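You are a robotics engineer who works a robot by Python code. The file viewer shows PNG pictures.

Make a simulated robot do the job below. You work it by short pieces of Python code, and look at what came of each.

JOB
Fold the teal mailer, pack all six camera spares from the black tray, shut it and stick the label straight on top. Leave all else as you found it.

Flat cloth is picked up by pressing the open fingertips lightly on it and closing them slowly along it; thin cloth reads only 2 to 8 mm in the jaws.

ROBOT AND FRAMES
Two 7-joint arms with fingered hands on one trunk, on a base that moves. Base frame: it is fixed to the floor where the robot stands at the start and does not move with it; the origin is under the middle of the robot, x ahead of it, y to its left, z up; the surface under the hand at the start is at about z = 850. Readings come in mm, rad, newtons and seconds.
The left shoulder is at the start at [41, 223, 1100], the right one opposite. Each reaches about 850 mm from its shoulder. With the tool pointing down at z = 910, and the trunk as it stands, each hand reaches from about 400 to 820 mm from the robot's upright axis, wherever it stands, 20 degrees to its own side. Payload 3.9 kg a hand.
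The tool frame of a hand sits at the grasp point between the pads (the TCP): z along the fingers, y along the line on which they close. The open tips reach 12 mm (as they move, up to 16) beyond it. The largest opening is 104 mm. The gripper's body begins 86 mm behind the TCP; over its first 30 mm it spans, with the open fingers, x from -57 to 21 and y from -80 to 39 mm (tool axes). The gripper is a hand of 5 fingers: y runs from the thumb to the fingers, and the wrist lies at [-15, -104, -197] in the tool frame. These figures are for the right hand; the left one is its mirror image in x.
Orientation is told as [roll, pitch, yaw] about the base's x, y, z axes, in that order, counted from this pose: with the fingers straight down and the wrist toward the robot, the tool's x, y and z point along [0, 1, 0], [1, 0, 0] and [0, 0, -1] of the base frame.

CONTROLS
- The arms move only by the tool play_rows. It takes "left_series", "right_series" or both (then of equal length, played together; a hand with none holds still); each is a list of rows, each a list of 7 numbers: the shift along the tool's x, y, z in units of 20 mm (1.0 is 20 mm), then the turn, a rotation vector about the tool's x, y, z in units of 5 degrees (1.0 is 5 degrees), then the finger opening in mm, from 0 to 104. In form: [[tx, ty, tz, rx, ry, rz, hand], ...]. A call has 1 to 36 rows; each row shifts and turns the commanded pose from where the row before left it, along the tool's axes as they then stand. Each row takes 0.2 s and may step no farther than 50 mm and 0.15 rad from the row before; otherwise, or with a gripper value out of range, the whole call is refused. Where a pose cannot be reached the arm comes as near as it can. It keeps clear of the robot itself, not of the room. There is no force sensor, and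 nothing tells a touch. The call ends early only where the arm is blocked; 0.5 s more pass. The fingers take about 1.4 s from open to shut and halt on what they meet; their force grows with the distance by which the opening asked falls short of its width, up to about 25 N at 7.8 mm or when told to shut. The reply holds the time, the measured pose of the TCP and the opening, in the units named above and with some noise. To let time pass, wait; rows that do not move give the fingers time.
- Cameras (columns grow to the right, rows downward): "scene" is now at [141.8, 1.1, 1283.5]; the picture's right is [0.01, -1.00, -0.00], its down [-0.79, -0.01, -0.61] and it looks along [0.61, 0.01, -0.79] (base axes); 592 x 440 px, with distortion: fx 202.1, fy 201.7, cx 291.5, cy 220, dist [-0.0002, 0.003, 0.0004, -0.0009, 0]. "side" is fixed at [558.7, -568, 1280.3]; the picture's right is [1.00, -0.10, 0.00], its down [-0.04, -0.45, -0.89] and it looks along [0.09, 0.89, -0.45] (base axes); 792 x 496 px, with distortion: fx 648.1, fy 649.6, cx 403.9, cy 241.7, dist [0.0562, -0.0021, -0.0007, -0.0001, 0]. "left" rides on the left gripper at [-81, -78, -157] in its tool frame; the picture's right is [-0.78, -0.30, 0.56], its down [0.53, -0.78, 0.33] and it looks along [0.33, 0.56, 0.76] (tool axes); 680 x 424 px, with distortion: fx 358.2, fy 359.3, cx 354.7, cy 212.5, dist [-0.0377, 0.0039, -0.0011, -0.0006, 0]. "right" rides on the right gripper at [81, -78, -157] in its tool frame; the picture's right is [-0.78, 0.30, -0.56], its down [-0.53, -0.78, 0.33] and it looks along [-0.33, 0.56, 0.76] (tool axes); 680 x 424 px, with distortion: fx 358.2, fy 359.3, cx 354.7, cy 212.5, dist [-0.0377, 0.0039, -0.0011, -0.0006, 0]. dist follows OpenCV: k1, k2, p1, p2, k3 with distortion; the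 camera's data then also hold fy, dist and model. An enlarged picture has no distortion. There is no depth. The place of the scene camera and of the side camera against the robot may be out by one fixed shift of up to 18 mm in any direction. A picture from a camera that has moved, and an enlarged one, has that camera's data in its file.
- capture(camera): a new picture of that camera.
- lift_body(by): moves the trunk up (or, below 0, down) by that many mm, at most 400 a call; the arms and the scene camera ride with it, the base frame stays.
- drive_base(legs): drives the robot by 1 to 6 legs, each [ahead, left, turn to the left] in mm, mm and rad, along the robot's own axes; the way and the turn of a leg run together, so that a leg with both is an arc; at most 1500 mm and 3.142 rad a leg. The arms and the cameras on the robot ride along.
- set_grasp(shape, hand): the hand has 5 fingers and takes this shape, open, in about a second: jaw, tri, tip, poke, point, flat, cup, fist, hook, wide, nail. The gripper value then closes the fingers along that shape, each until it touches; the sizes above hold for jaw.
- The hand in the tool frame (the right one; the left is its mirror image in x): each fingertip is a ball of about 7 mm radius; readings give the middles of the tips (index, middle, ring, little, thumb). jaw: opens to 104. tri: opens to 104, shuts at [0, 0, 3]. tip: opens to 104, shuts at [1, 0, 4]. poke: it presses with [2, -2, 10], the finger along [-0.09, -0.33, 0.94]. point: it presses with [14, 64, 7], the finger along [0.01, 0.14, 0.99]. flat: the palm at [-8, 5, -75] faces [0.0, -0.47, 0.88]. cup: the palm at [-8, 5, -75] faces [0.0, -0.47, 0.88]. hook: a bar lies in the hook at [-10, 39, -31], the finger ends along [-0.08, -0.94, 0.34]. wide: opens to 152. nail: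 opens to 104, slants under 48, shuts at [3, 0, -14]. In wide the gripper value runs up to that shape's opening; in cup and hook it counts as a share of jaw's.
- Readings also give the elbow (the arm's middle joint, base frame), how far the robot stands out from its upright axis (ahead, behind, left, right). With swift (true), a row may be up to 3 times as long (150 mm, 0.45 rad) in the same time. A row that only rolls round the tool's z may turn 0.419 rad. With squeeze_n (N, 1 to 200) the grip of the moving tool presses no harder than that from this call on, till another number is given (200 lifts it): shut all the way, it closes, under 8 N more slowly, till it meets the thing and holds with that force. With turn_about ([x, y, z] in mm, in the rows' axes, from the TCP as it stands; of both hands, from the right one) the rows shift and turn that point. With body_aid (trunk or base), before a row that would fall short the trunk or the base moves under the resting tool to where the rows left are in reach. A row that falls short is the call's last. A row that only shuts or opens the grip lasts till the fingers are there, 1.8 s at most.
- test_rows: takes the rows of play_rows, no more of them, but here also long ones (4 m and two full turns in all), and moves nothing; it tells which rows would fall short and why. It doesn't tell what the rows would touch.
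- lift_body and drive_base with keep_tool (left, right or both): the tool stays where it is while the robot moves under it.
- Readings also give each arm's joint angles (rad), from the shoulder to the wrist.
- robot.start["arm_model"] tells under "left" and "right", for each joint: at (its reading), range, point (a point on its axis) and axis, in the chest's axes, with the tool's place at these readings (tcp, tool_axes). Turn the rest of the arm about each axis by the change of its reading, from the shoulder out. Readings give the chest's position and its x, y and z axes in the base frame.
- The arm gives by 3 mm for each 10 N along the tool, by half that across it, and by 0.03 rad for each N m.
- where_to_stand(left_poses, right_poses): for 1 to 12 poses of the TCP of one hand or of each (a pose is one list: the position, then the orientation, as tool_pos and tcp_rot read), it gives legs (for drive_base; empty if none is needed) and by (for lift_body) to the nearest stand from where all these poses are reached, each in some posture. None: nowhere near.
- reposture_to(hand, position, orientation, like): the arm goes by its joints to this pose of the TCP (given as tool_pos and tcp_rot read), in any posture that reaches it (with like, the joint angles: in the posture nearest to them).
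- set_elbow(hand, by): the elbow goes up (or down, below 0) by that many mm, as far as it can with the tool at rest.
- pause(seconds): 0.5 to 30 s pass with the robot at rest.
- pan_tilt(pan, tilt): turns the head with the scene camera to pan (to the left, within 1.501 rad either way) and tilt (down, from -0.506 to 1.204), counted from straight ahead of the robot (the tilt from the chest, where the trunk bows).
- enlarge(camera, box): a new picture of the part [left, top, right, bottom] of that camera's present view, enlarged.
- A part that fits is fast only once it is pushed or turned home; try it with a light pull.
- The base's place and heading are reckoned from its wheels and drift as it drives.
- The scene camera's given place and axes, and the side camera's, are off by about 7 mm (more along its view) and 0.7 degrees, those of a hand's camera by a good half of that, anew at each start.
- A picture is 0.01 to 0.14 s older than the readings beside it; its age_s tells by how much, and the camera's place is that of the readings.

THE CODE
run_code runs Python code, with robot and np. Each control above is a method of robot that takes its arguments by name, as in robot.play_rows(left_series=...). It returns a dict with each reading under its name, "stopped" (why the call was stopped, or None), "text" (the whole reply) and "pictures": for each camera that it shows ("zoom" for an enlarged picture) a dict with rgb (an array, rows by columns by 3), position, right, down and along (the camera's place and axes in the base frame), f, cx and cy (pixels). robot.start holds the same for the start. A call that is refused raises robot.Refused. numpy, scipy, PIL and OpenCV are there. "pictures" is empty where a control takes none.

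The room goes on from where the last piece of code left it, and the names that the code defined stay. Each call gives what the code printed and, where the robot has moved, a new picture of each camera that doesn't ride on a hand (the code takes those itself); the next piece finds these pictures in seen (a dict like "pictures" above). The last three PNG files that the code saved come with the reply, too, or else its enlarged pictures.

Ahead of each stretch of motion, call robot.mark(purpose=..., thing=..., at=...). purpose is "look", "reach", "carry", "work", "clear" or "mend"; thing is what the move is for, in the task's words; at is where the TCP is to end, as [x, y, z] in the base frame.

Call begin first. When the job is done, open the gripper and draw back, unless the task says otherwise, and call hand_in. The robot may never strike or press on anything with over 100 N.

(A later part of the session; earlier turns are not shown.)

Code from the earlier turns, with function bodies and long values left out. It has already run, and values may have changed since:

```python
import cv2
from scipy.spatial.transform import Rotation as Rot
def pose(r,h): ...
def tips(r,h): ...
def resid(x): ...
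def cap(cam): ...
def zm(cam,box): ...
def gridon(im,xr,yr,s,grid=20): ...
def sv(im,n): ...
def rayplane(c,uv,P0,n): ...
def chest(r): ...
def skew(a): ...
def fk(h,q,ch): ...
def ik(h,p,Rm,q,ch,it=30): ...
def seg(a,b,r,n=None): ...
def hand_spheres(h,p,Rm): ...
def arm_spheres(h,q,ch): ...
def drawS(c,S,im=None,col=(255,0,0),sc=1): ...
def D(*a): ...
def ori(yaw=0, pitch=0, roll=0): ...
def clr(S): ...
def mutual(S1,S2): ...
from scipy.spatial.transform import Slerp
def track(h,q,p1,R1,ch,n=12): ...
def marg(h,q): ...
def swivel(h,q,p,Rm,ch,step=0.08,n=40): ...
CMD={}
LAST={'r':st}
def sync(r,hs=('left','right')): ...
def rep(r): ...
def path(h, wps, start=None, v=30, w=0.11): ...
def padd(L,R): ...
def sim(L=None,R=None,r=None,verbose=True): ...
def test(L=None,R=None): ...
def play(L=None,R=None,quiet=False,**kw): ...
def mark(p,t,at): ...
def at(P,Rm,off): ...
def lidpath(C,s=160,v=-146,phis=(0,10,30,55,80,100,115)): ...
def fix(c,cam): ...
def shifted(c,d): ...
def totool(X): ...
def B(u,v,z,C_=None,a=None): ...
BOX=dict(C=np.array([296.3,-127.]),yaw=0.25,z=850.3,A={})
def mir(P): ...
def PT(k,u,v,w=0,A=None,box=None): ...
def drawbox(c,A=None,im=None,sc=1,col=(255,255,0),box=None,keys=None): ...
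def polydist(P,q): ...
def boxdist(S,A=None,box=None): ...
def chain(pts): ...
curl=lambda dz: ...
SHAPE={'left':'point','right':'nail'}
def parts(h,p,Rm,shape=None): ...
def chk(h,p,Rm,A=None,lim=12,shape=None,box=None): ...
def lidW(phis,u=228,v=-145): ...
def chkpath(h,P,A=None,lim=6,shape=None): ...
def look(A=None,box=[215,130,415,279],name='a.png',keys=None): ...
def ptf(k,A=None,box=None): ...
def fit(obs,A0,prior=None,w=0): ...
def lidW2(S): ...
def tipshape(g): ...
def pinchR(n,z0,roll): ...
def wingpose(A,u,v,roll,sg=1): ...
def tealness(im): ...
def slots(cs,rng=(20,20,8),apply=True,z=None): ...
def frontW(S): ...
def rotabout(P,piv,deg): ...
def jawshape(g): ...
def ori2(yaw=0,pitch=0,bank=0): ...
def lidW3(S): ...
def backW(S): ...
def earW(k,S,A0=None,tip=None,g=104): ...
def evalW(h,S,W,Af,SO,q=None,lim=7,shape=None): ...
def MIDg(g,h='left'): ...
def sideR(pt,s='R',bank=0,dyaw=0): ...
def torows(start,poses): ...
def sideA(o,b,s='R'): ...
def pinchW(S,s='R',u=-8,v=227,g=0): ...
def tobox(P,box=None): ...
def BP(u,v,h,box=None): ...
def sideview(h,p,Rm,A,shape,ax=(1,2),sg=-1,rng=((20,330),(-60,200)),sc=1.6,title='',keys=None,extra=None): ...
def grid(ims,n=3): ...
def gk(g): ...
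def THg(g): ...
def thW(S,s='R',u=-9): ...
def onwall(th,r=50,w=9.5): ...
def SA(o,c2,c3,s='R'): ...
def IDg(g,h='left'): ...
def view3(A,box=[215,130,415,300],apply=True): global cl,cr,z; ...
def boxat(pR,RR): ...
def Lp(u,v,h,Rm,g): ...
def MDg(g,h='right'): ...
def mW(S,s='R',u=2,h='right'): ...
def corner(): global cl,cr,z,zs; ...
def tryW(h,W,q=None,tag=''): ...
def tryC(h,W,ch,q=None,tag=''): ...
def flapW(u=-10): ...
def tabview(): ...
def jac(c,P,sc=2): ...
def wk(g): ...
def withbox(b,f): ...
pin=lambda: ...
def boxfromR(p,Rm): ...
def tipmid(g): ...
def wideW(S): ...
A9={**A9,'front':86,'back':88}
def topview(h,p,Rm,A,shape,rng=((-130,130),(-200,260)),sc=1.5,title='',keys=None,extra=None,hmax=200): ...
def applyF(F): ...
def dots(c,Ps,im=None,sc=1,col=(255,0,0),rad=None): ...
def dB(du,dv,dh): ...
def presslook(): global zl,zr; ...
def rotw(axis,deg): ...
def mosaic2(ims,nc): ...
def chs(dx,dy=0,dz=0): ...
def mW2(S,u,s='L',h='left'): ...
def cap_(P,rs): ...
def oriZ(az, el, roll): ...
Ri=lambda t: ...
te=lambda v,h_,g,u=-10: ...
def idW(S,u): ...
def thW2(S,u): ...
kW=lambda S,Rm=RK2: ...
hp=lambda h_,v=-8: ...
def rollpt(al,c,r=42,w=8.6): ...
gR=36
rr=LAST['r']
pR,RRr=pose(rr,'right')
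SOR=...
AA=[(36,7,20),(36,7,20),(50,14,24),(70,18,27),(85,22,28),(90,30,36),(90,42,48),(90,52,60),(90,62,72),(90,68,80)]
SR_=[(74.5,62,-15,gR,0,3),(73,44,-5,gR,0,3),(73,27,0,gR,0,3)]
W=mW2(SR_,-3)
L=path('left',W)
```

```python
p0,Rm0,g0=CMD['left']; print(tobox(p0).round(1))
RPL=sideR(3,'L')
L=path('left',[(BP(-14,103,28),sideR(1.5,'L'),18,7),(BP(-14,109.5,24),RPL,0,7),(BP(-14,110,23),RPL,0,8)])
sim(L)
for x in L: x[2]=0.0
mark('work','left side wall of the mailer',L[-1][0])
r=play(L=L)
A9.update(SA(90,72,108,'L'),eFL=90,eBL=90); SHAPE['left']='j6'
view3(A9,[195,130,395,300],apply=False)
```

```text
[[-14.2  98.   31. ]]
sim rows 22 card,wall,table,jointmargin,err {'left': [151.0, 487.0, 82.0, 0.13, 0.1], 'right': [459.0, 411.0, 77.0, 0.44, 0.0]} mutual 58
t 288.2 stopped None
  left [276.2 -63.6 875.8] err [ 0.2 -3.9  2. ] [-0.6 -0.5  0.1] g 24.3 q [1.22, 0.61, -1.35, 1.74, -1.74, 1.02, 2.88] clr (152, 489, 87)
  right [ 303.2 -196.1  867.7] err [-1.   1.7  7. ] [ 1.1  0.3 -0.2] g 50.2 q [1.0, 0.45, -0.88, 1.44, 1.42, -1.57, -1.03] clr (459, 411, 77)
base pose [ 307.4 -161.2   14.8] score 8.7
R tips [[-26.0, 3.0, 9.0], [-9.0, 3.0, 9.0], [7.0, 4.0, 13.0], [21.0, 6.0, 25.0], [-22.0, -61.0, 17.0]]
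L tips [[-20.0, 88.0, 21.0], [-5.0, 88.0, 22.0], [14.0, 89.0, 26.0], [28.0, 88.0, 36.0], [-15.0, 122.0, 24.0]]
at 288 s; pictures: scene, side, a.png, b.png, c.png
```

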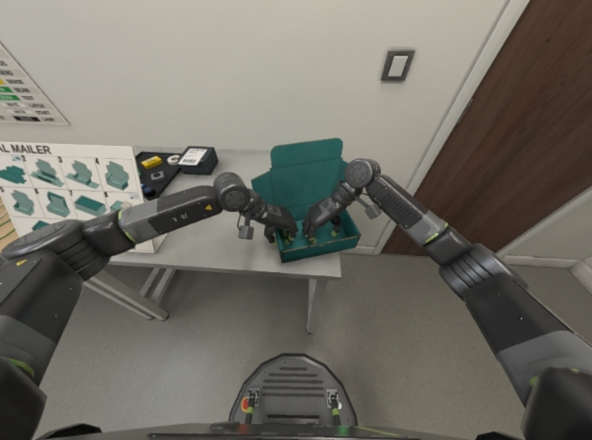

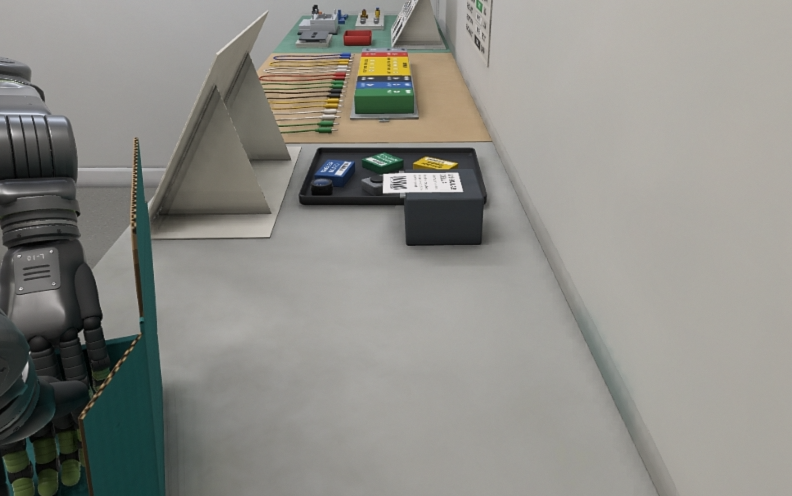

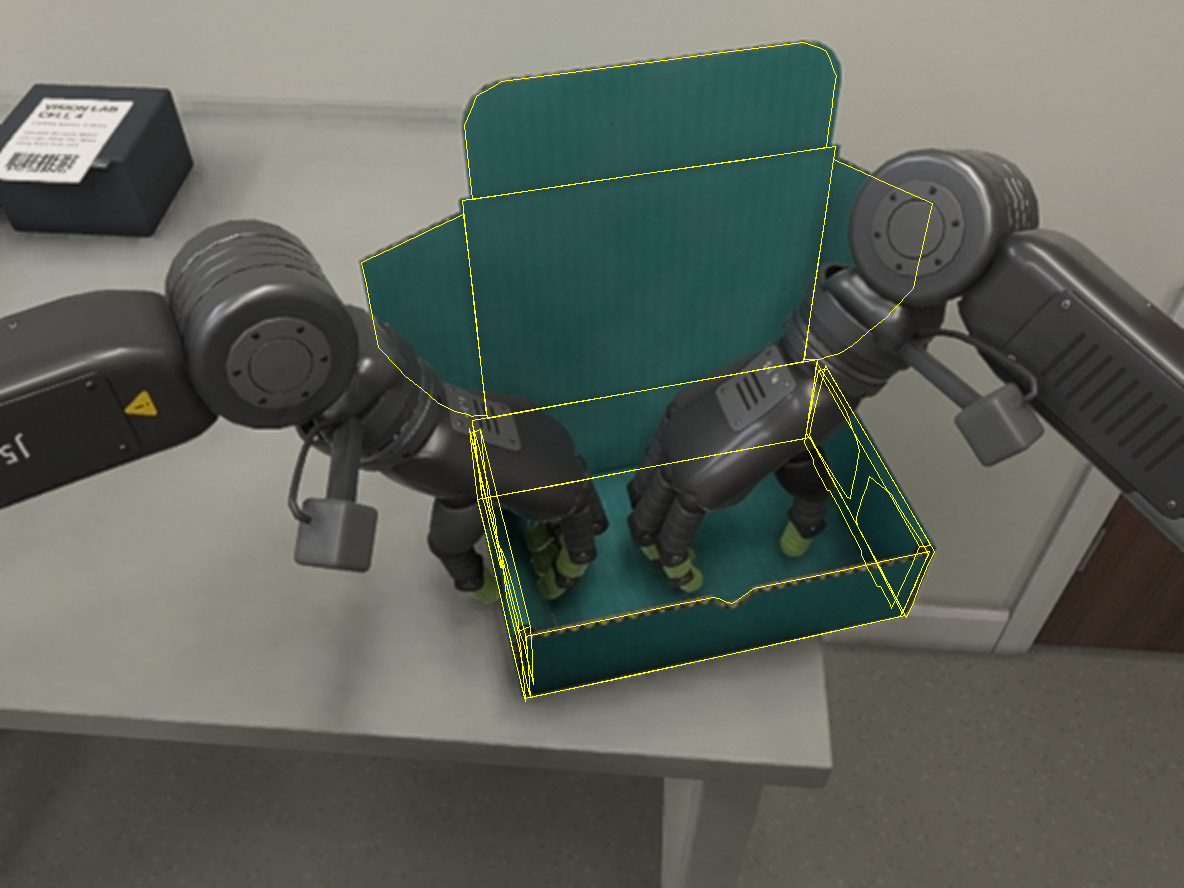

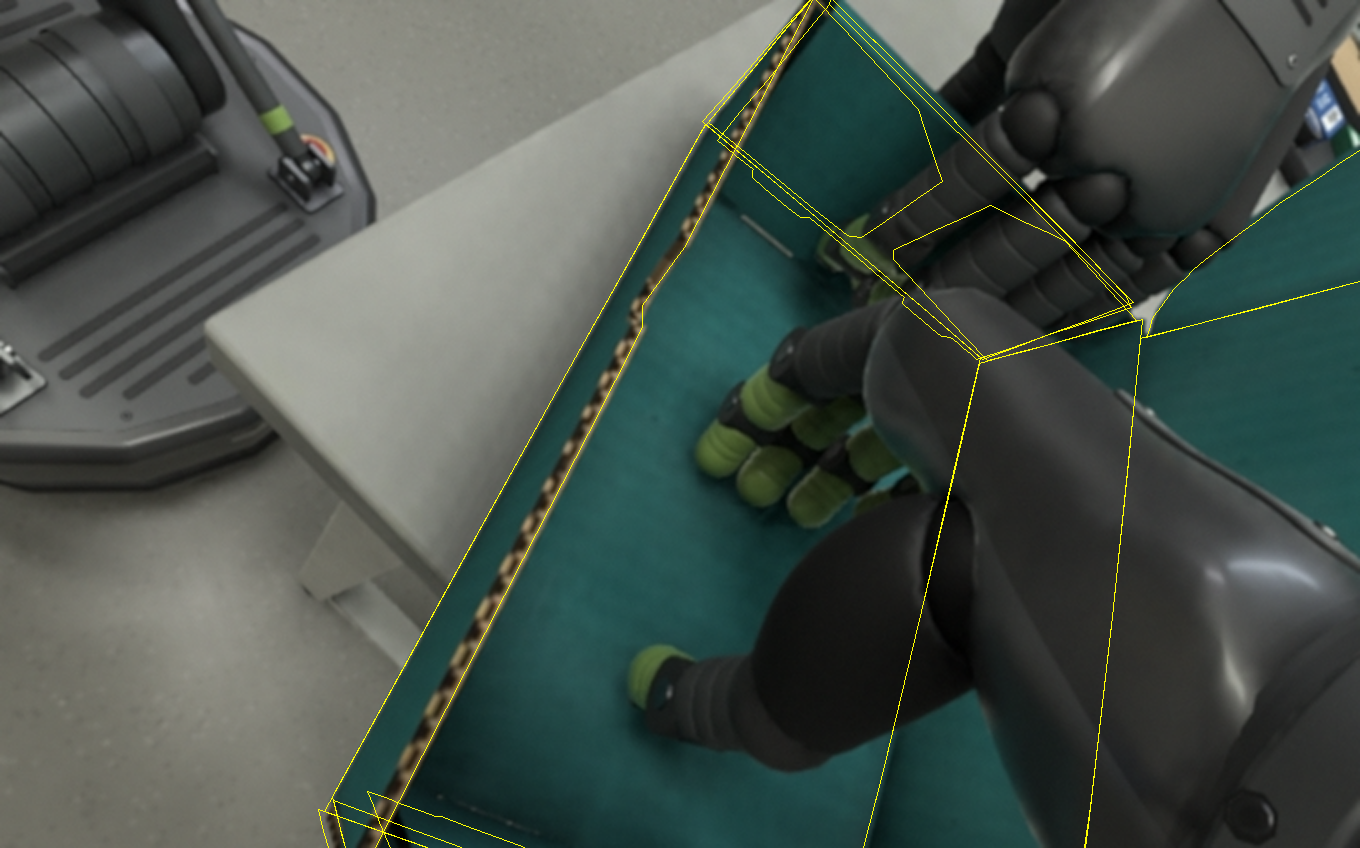

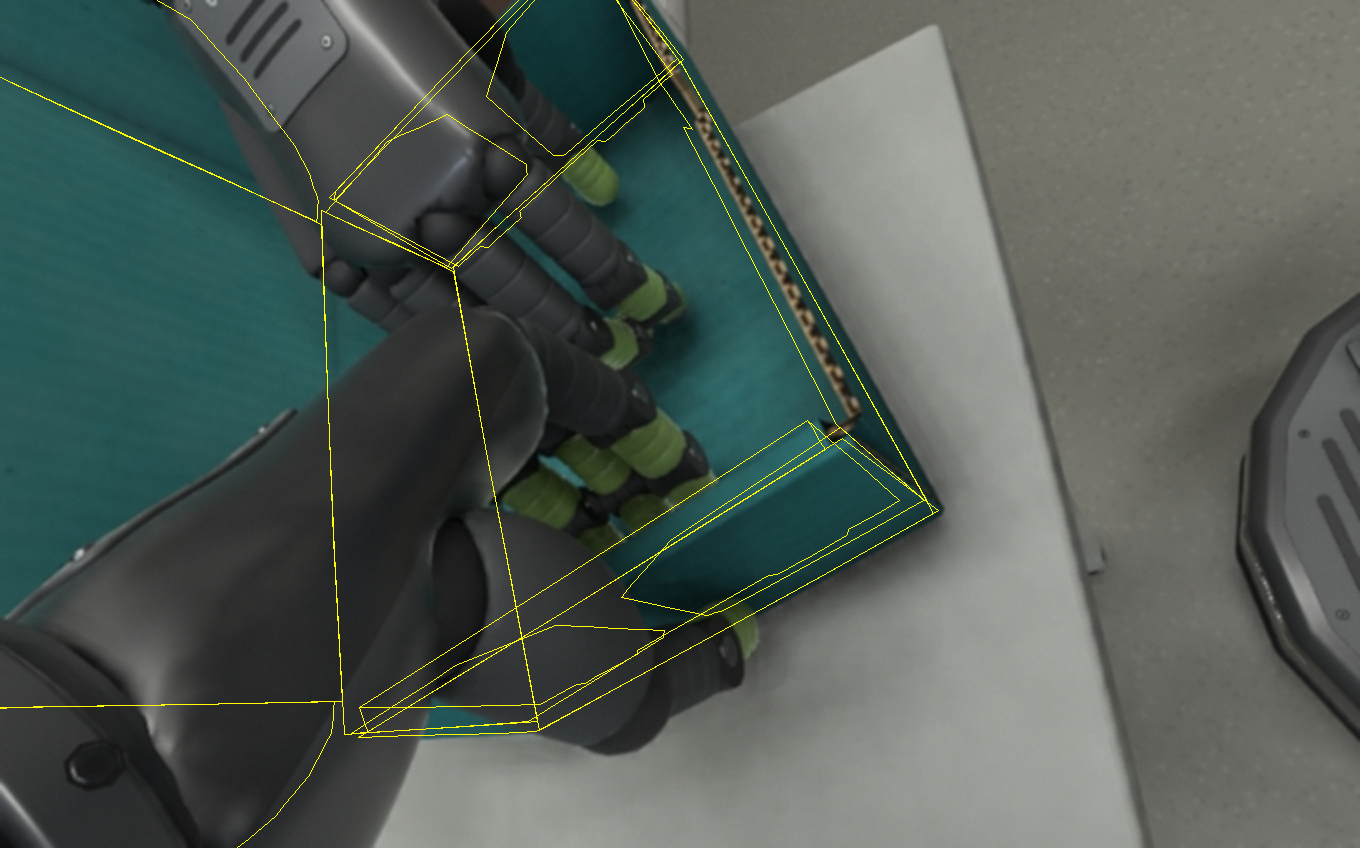

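```python
p0,Rm0,g0=CMD['left']
TH=tips(LAST['r'],'left')[4]+(p0-pose(LAST['r'],'left')[0])
Rn=sideR(-3,'L'); Q=Rn@Rm0.T; pn=TH+Q@(p0-TH)+dB(0,1.5,-1)
L=path('left',[(pn,Rn,0,5),(pn,Rn,0,6)])
mark('work','left side wall of the mailer',L[-1][0])
r=play(L=L)
print(r['left_fingertips'])
view3(A9,[195,130,395,300],apply=False)
zr=zm('right',[340,60,460,160]); sv(drawbox(zr,A9,sc=2,keys=['iL','base']),'c.png')
```

```text
t 290.5 stopped None
  left [276.1 -62.2 875.6] err [ 0.5 -4.1  1.1] [-0.5 -0.2 -0.3] g 21.9 q [1.16, 0.66, -1.31, 1.77, -1.71, 0.93, 2.81] clr (150, 492, 87)
  right [ 303.6 -195.8  867.8] err [-0.6  2.   7.1] [ 1.2  0.4 -0.2] g 50.2 q [1.0, 0.45, -0.88, 1.44, 1.42, -1.57, -1.03] clr (460, 411, 77)
[[-6.2, 17.4, 2.5], [11.0, 18.9, 4.3], [27.0, 17.9, -0.3], [42.7, 16.0, -12.2], [0.3, -15.2, 2.1]]
base pose [ 306.7 -160.9   14.8] score 7.9
R tips [[-26.0, 3.0, 9.0], [-9.0, 3.0, 10.0], [8.0, 4.0, 13.0], [22.0, 6.0, 25.0], [-21.0, -61.0, 17.0]]
L tips [[-21.0, 90.0, 23.0], [-4.0, 88.0, 22.0], [12.0, 90.0, 26.0], [28.0, 92.0, 38.0], [-14.0, 123.0, 22.0]]
at 291 s; pictures: scene, side, a.png, b.png, c.png
```

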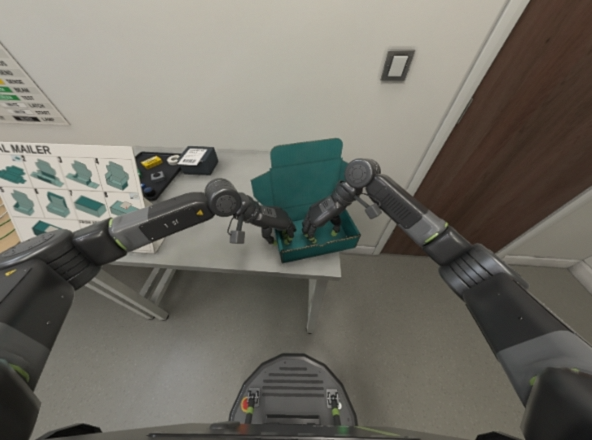

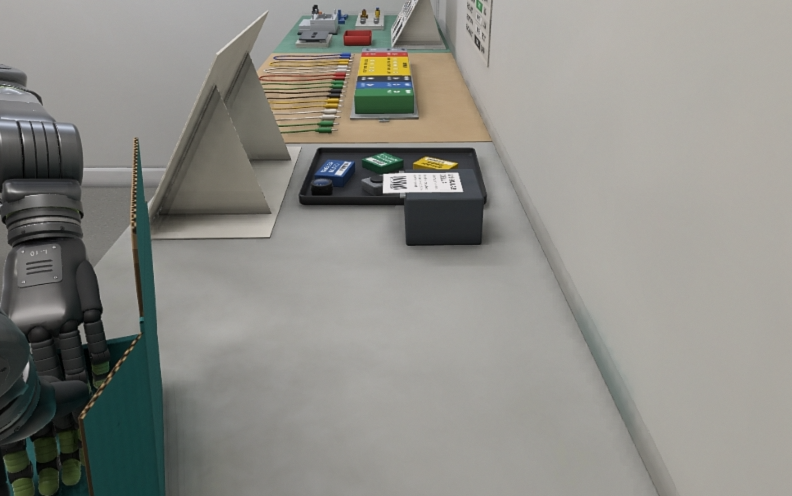

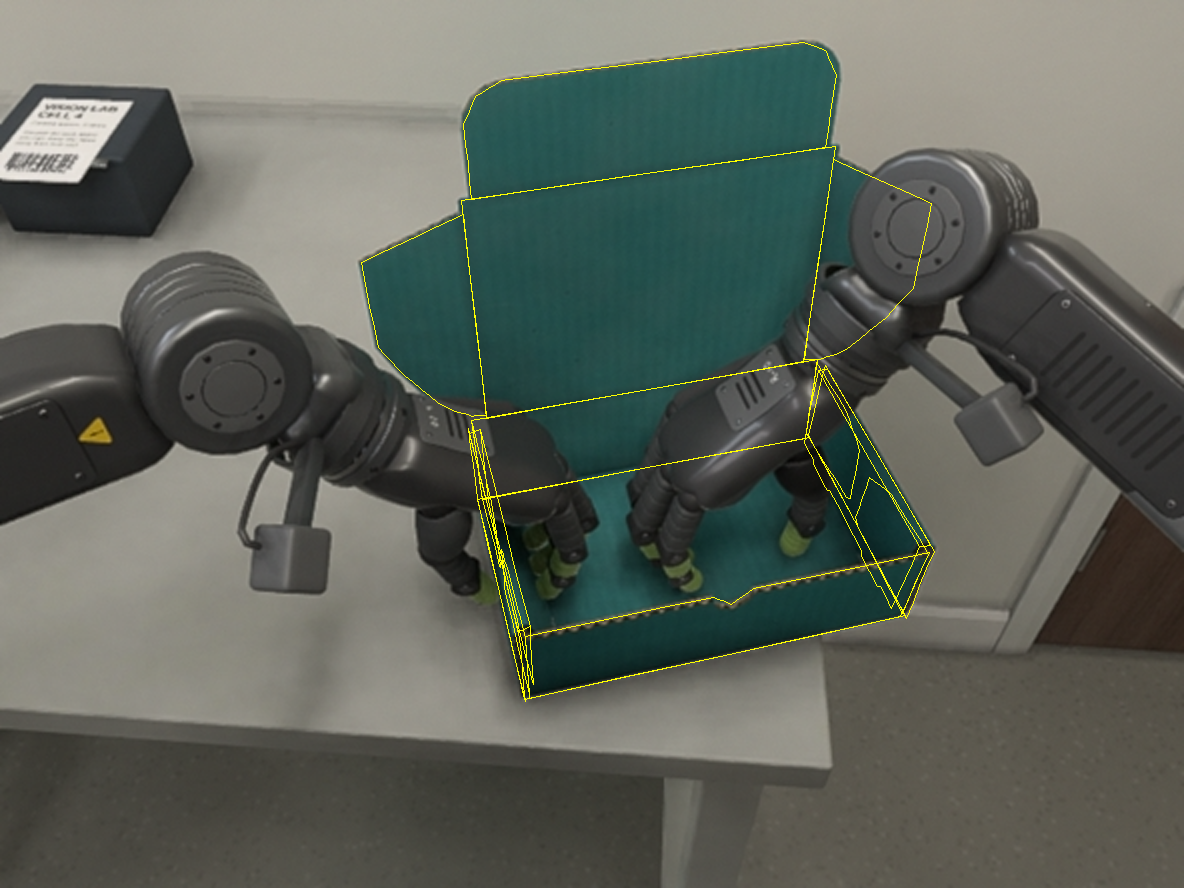

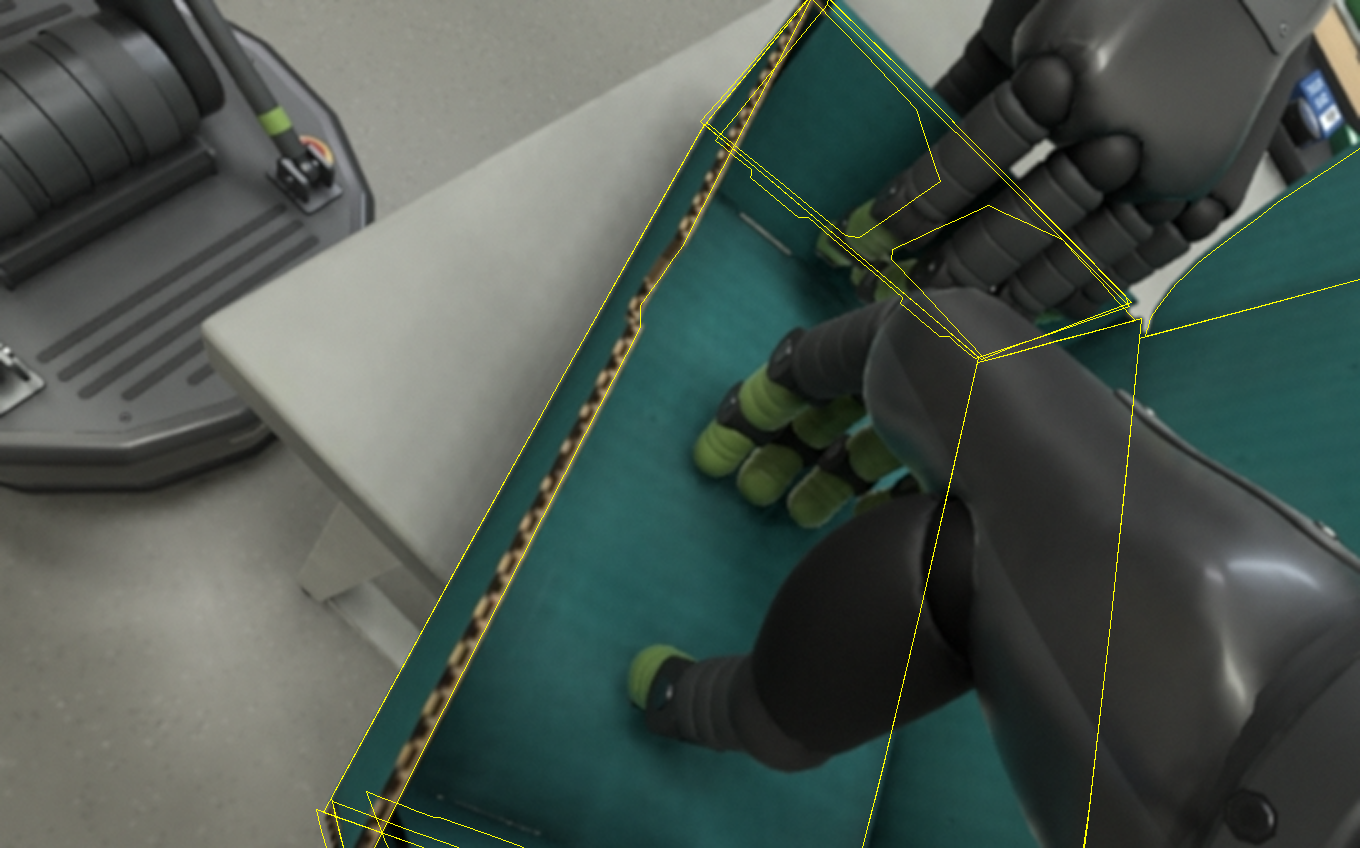

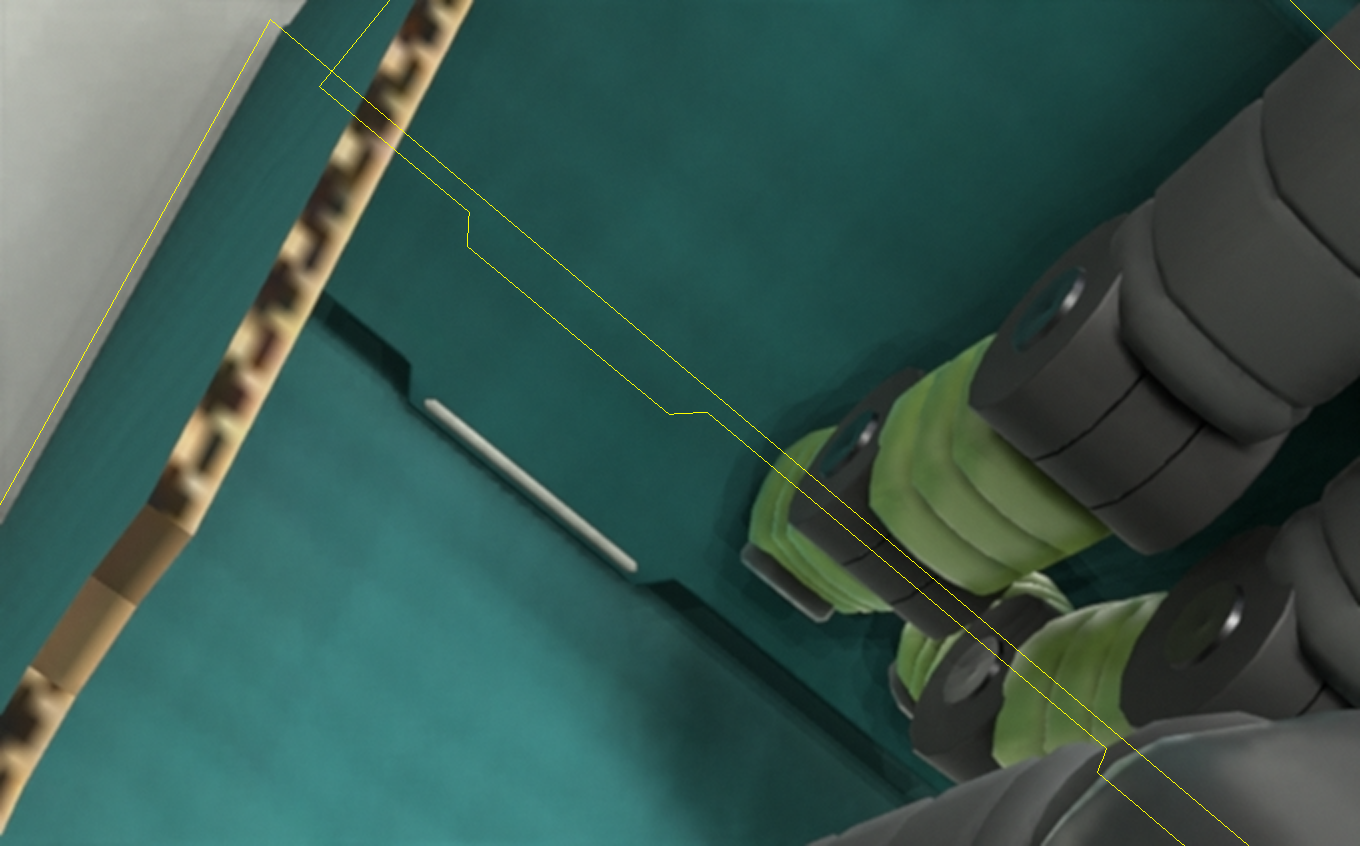

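```python
p0,Rm0,g0=CMD['left']
L=path('left',[(p0+dB(0,-1,0),Rm0,0,6)])
mark('work','left side wall of the mailer',L[-1][0])
r=play(L=L,squeeze_n=200)
print(r['left_fingertips'],tobox(tips(r,'left')).round(0))
zr=zm('right',[340,60,460,160]); sv(drawbox(zr,A9,sc=2,keys=['iL','base']),'c.png')
```

```text
t 292.2 stopped None
  left [275.4 -59.4 874.1] err [-0.4 -0.4 -0.4] [-0.1 -0.  -0. ] g 13.2 q [1.16, 0.66, -1.31, 1.77, -1.71, 0.94, 2.81] clr (149, 493, 85)
  right [ 304.5 -194.2  868.3] err [0.3 3.6 7.6] [ 1.   0.2 -0.3] g 50.2 q [1.0, 0.45, -0.89, 1.44, 1.42, -1.57, -1.03] clr (459, 411, 76)
[[-4.8, 9.8, 2.0], [10.8, 10.9, 2.2], [27.3, 13.5, -1.3], [42.8, 11.5, -12.5], [0.2, -7.9, 0.9]] [[-19. 101.  22.]
 [ -4.  99.  22.]
 [ 13.  97.  25.]
 [ 28. 100.  36.]
 [-14. 118.  22.]]
at 292 s; pictures: scene, side, c.png
```

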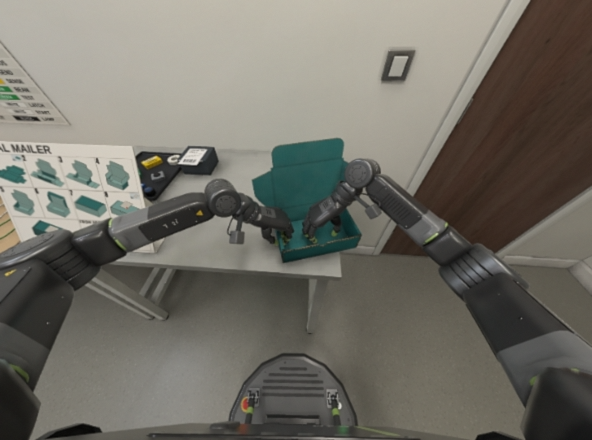

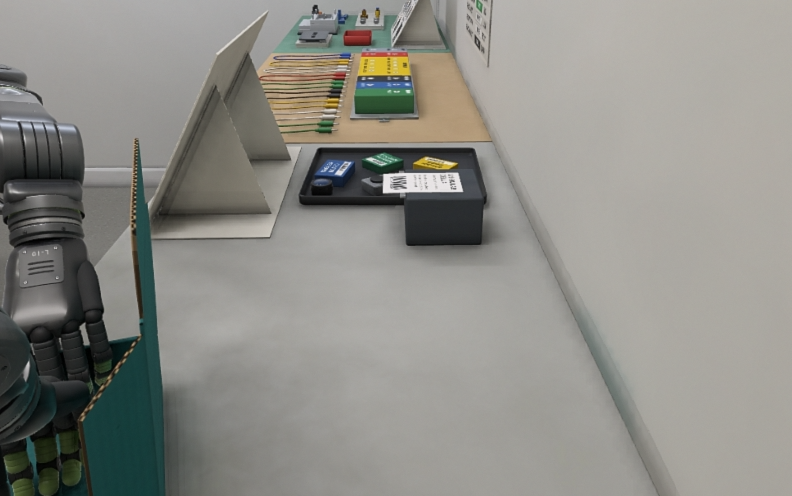

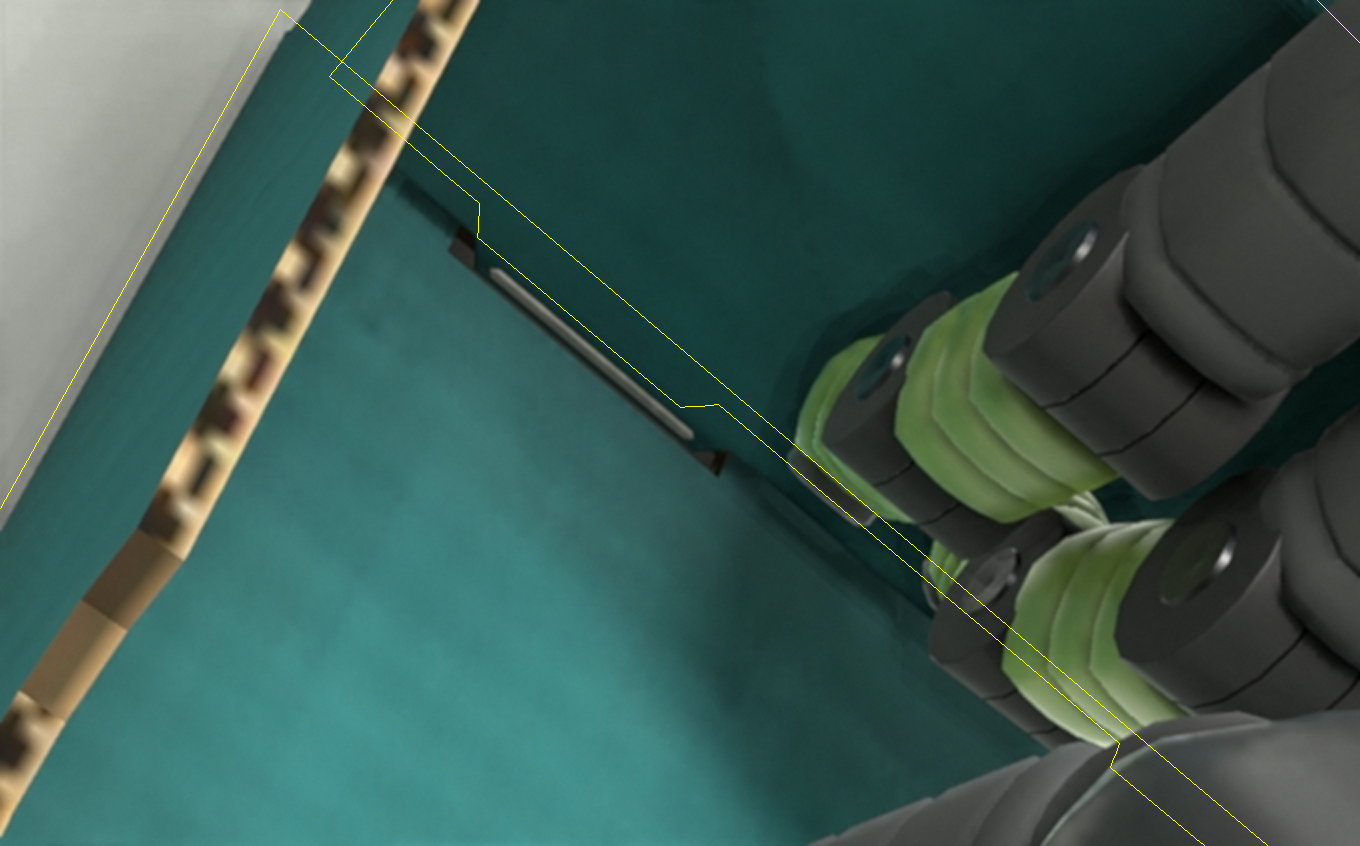

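```python
O=[(zr,2,[('base',-54,104.3,449,251),('base',-24,104.3,719,475)])]
zs_=zm('scene',[195,130,395,300]); cl=cap('left')
print(slots([zr],rng=(4,4,1),apply=False))
p0,Rm0,g0=CMD['left']
TH=tips(LAST['r'],'left')[4]+(p0-pose(LAST['r'],'left')[0])
Rn=sideR(4,'L'); Q=Rn@Rm0.T; pn=TH+Q@(p0-TH)+dB(0,0,-3.5)
L=path('left',[(pn,Rn,0,4)])
PKr=np.array([2.5,0,3.]); Rpr=ori2(BOX['yaw']+33,-28,4)
pR0,RR0,g0=CMD['right']; slr=Slerp([0,1],Rot.from_matrix([RR0,Rpr]))
Rr=[[pR0,RR0,g0]]*4+path('right',[(pR0+dB(0,0,35),RR0,g0,2),(BP(-32,-30,100),slr(0.25).as_matrix(),g0,3),(BP(-45,-15,125),slr(0.6).as_matrix(),g0,3)])
sim(L,Rr)
for i,(p,Rm,g) in enumerate(Rr[4:]): print(i,chk('right',p,Rm,A9,8,'j50'))
mark('reach','top of the left wall of the mailer',Rr[-1][0])
r=play(L=L,R=Rr)
r=robot.set_grasp(shape='poke',hand='right'); LAST['r']=r; SHAPE['right']='poke'; CMD['right'][2]=0.0
view3(A9,[195,130,395,300],apply=False)
```

```text
base pose [ 318.8 -165.1   14. ] score 7.0
[ 318.8   -165.067   14.033]
sim rows 13 card,wall,table,jointmargin,err {'left': [149.0, 489.0, 78.0, 0.13, 0.1], 'right': [458.0, 409.0, 67.0, 0.38, 0.0]} mutual 65
0 ['index[18/18]-base 7', 'mid[20/20]-base 6']
1 []
2 []
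3 []
4 []
5 []
6 []
7 []
8 []
t 295.9 stopped None
  left [277.5 -60.4 873. ] err [ 1.7 -1.3  3. ] [-0.3 -0.1  0. ] g 11.3 q [1.22, 0.6, -1.35, 1.74, -1.75, 1.05, 2.88] clr (151, 489, 83)
  right [ 274.5 -188.7  975.8] err [-2.5 -0.2  0. ] [0.1 0.  0.1] g 50.2 q [0.79, 0.66, -0.58, 1.96, 1.36, -1.26, -0.35] clr (490, 491, 187)
base pose [ 307.7 -163.8   15.2] score 7.6
R tips [[-41.0, -8.0, 120.0], [-47.0, -31.0, 167.0], [-36.0, -44.0, 170.0], [-28.0, -54.0, 176.0], [-60.0, -15.0, 161.0]]
L tips [[-19.0, 100.0, 20.0], [-3.0, 100.0, 21.0], [14.0, 98.0, 23.0], [29.0, 97.0, 35.0], [-13.0, 119.0, 21.0]]
at 298 s; pictures: scene, side, a.png, b.png, c.png
```

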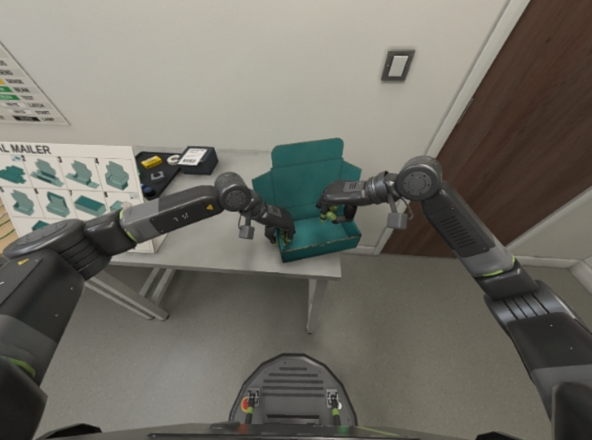

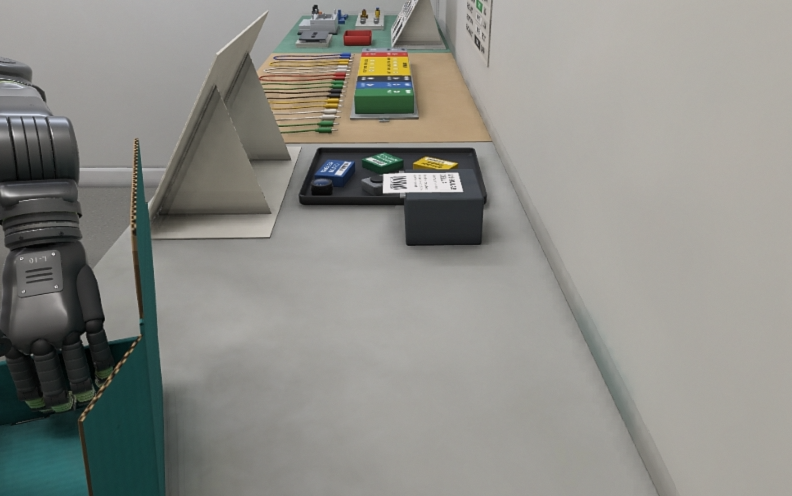

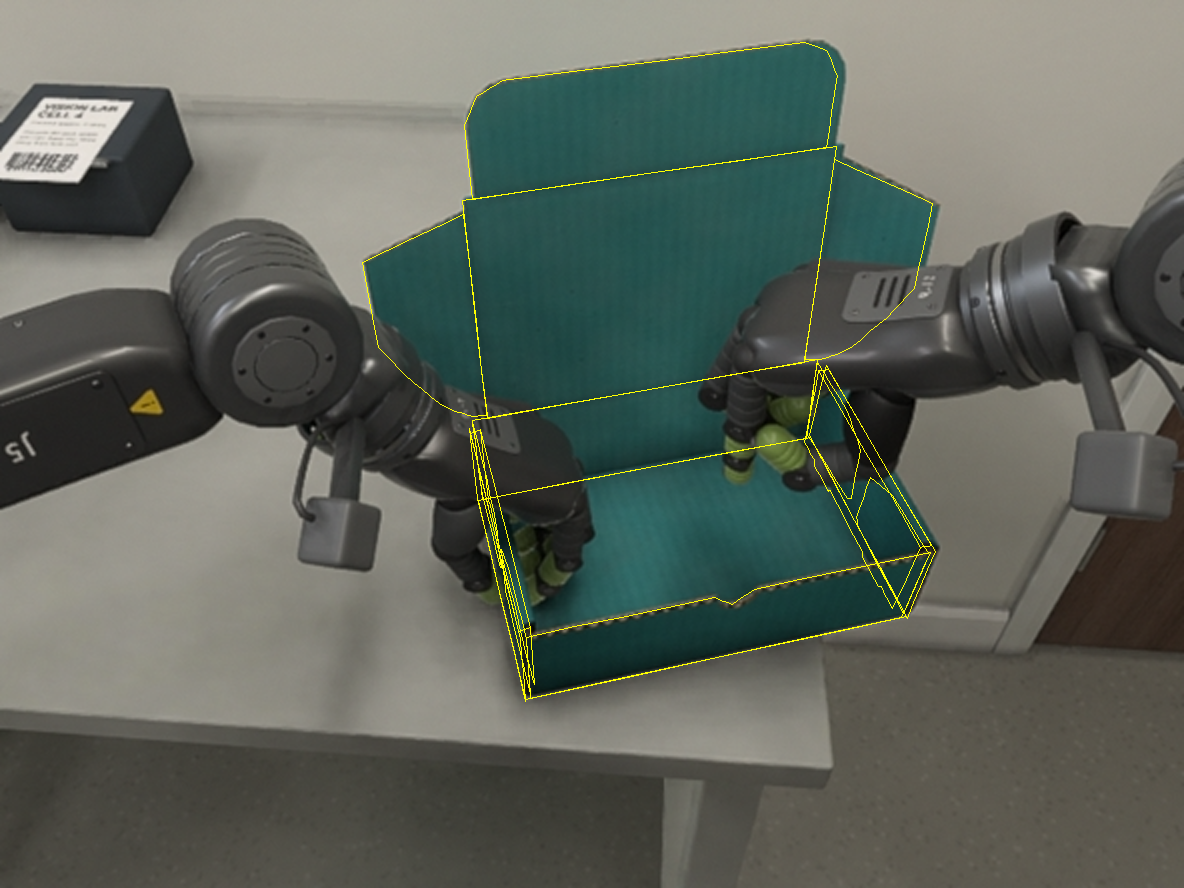

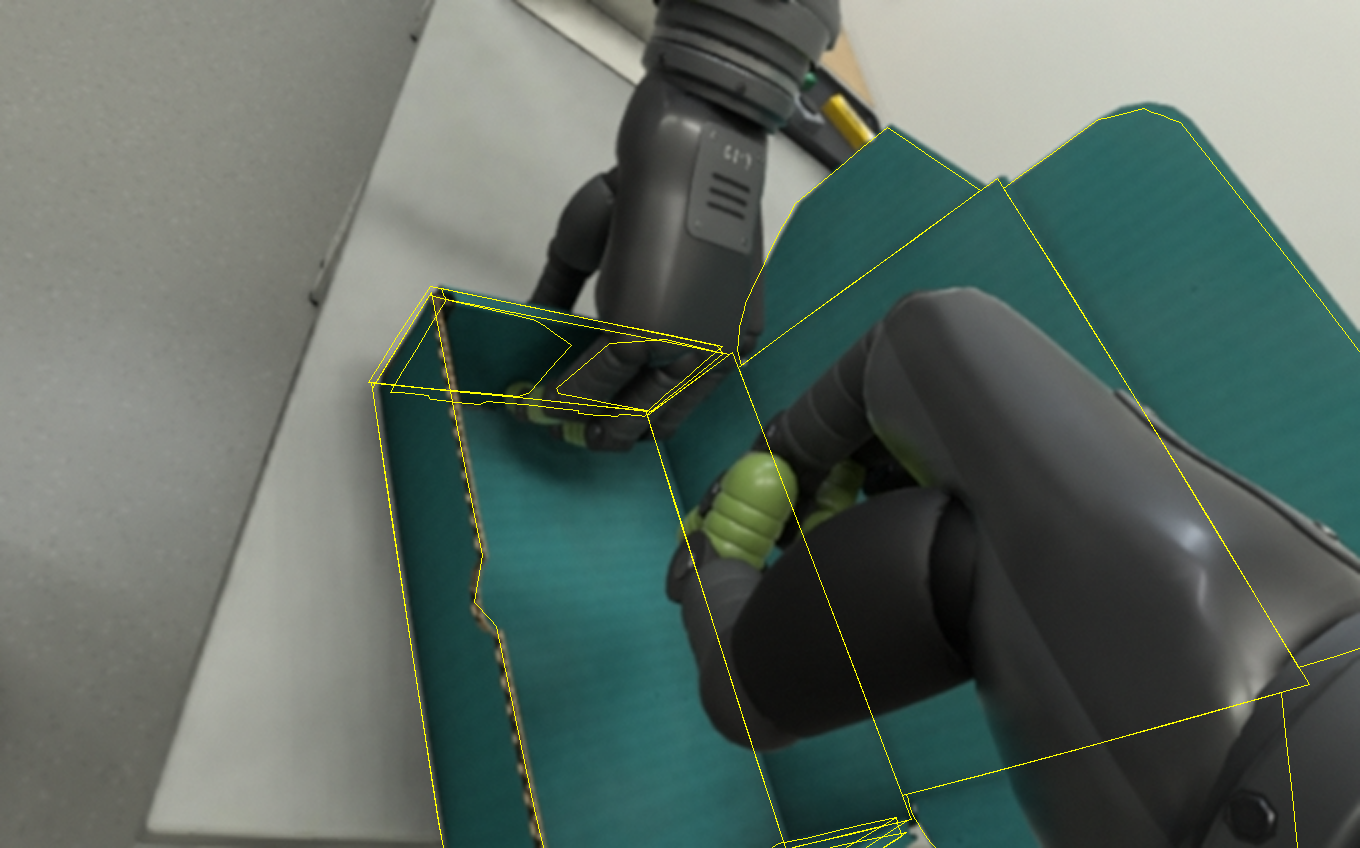

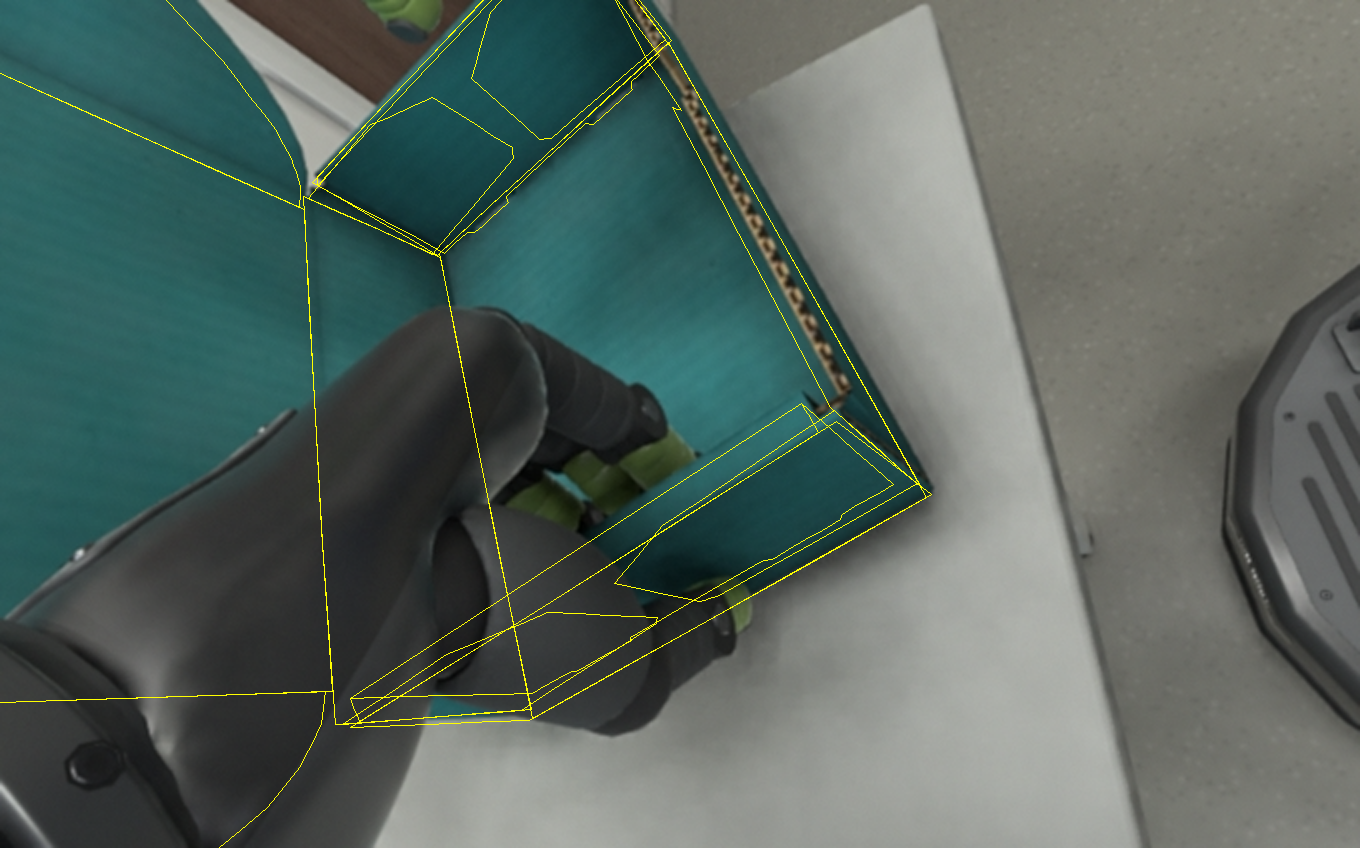

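```python
BOX.update(C=np.array([318.0,-164.3]),yaw=14.3)
z1=zm('left',[215,30,335,135]); z2=zm('right',[205,135,305,215])
sv(cv2.resize(z1['rgb'],None,fx=1.5,fy=1.5),'a.png'); sv(cv2.resize(z2['rgb'],None,fx=1.5,fy=1.5),'b.png')
Rpr=ori2(BOX['yaw']+33,-28,4)
W=[(at(BP(-62,80,110),Rpr,PKr),Rpr,0),(at(BP(-60,106,88),Rpr,PKr),Rpr,0,2)]
Rr=path('right',W); sim(None,Rr)
rr=LAST['r']; SOL=np.vstack([arm_spheres('left',np.array(rr['left_joint angles']),chest(rr))]+list(parts('left',*pose(rr,'left'),'j6').values()))
for p,Rm,g in Rr+[[at(BP(-60,106,72),Rpr,PKr),Rpr,0]]: print(chk('right',p,Rm,A9,10),mutual(np.vstack(list(parts('right',p,Rm).values())),SOL))
test(None,Rr)
```

```text
sim rows 7 card,wall,table,jointmargin,err {'left': [151.0, 489.0, 82.0, 0.12, 0.0], 'right': [406.0, 500.0, 142.0, 0.25, 0.0]} mutual 44
[] 71
[] 53
[] 37
[] 24
[] 17
[] 14
[] 10
['index[23/23]-front 9', 'index[23/23]-eFL 2', 'index[23/23]-oL 2', 'index[23/23]-sL -3', 'index[23/23]-iL -3'] 3
every row is in reach
right fingertips at the last pose, as now bent (base frame): [[239.0, -72.0, 939.0], [225.0, -105.0, 977.0], [234.0, -119.0, 978.0], [241.0, -132.0, 982.0], [216.0, -86.0, 975.0]]
at 298 s; pictures: scene, side, a.png, b.png
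```

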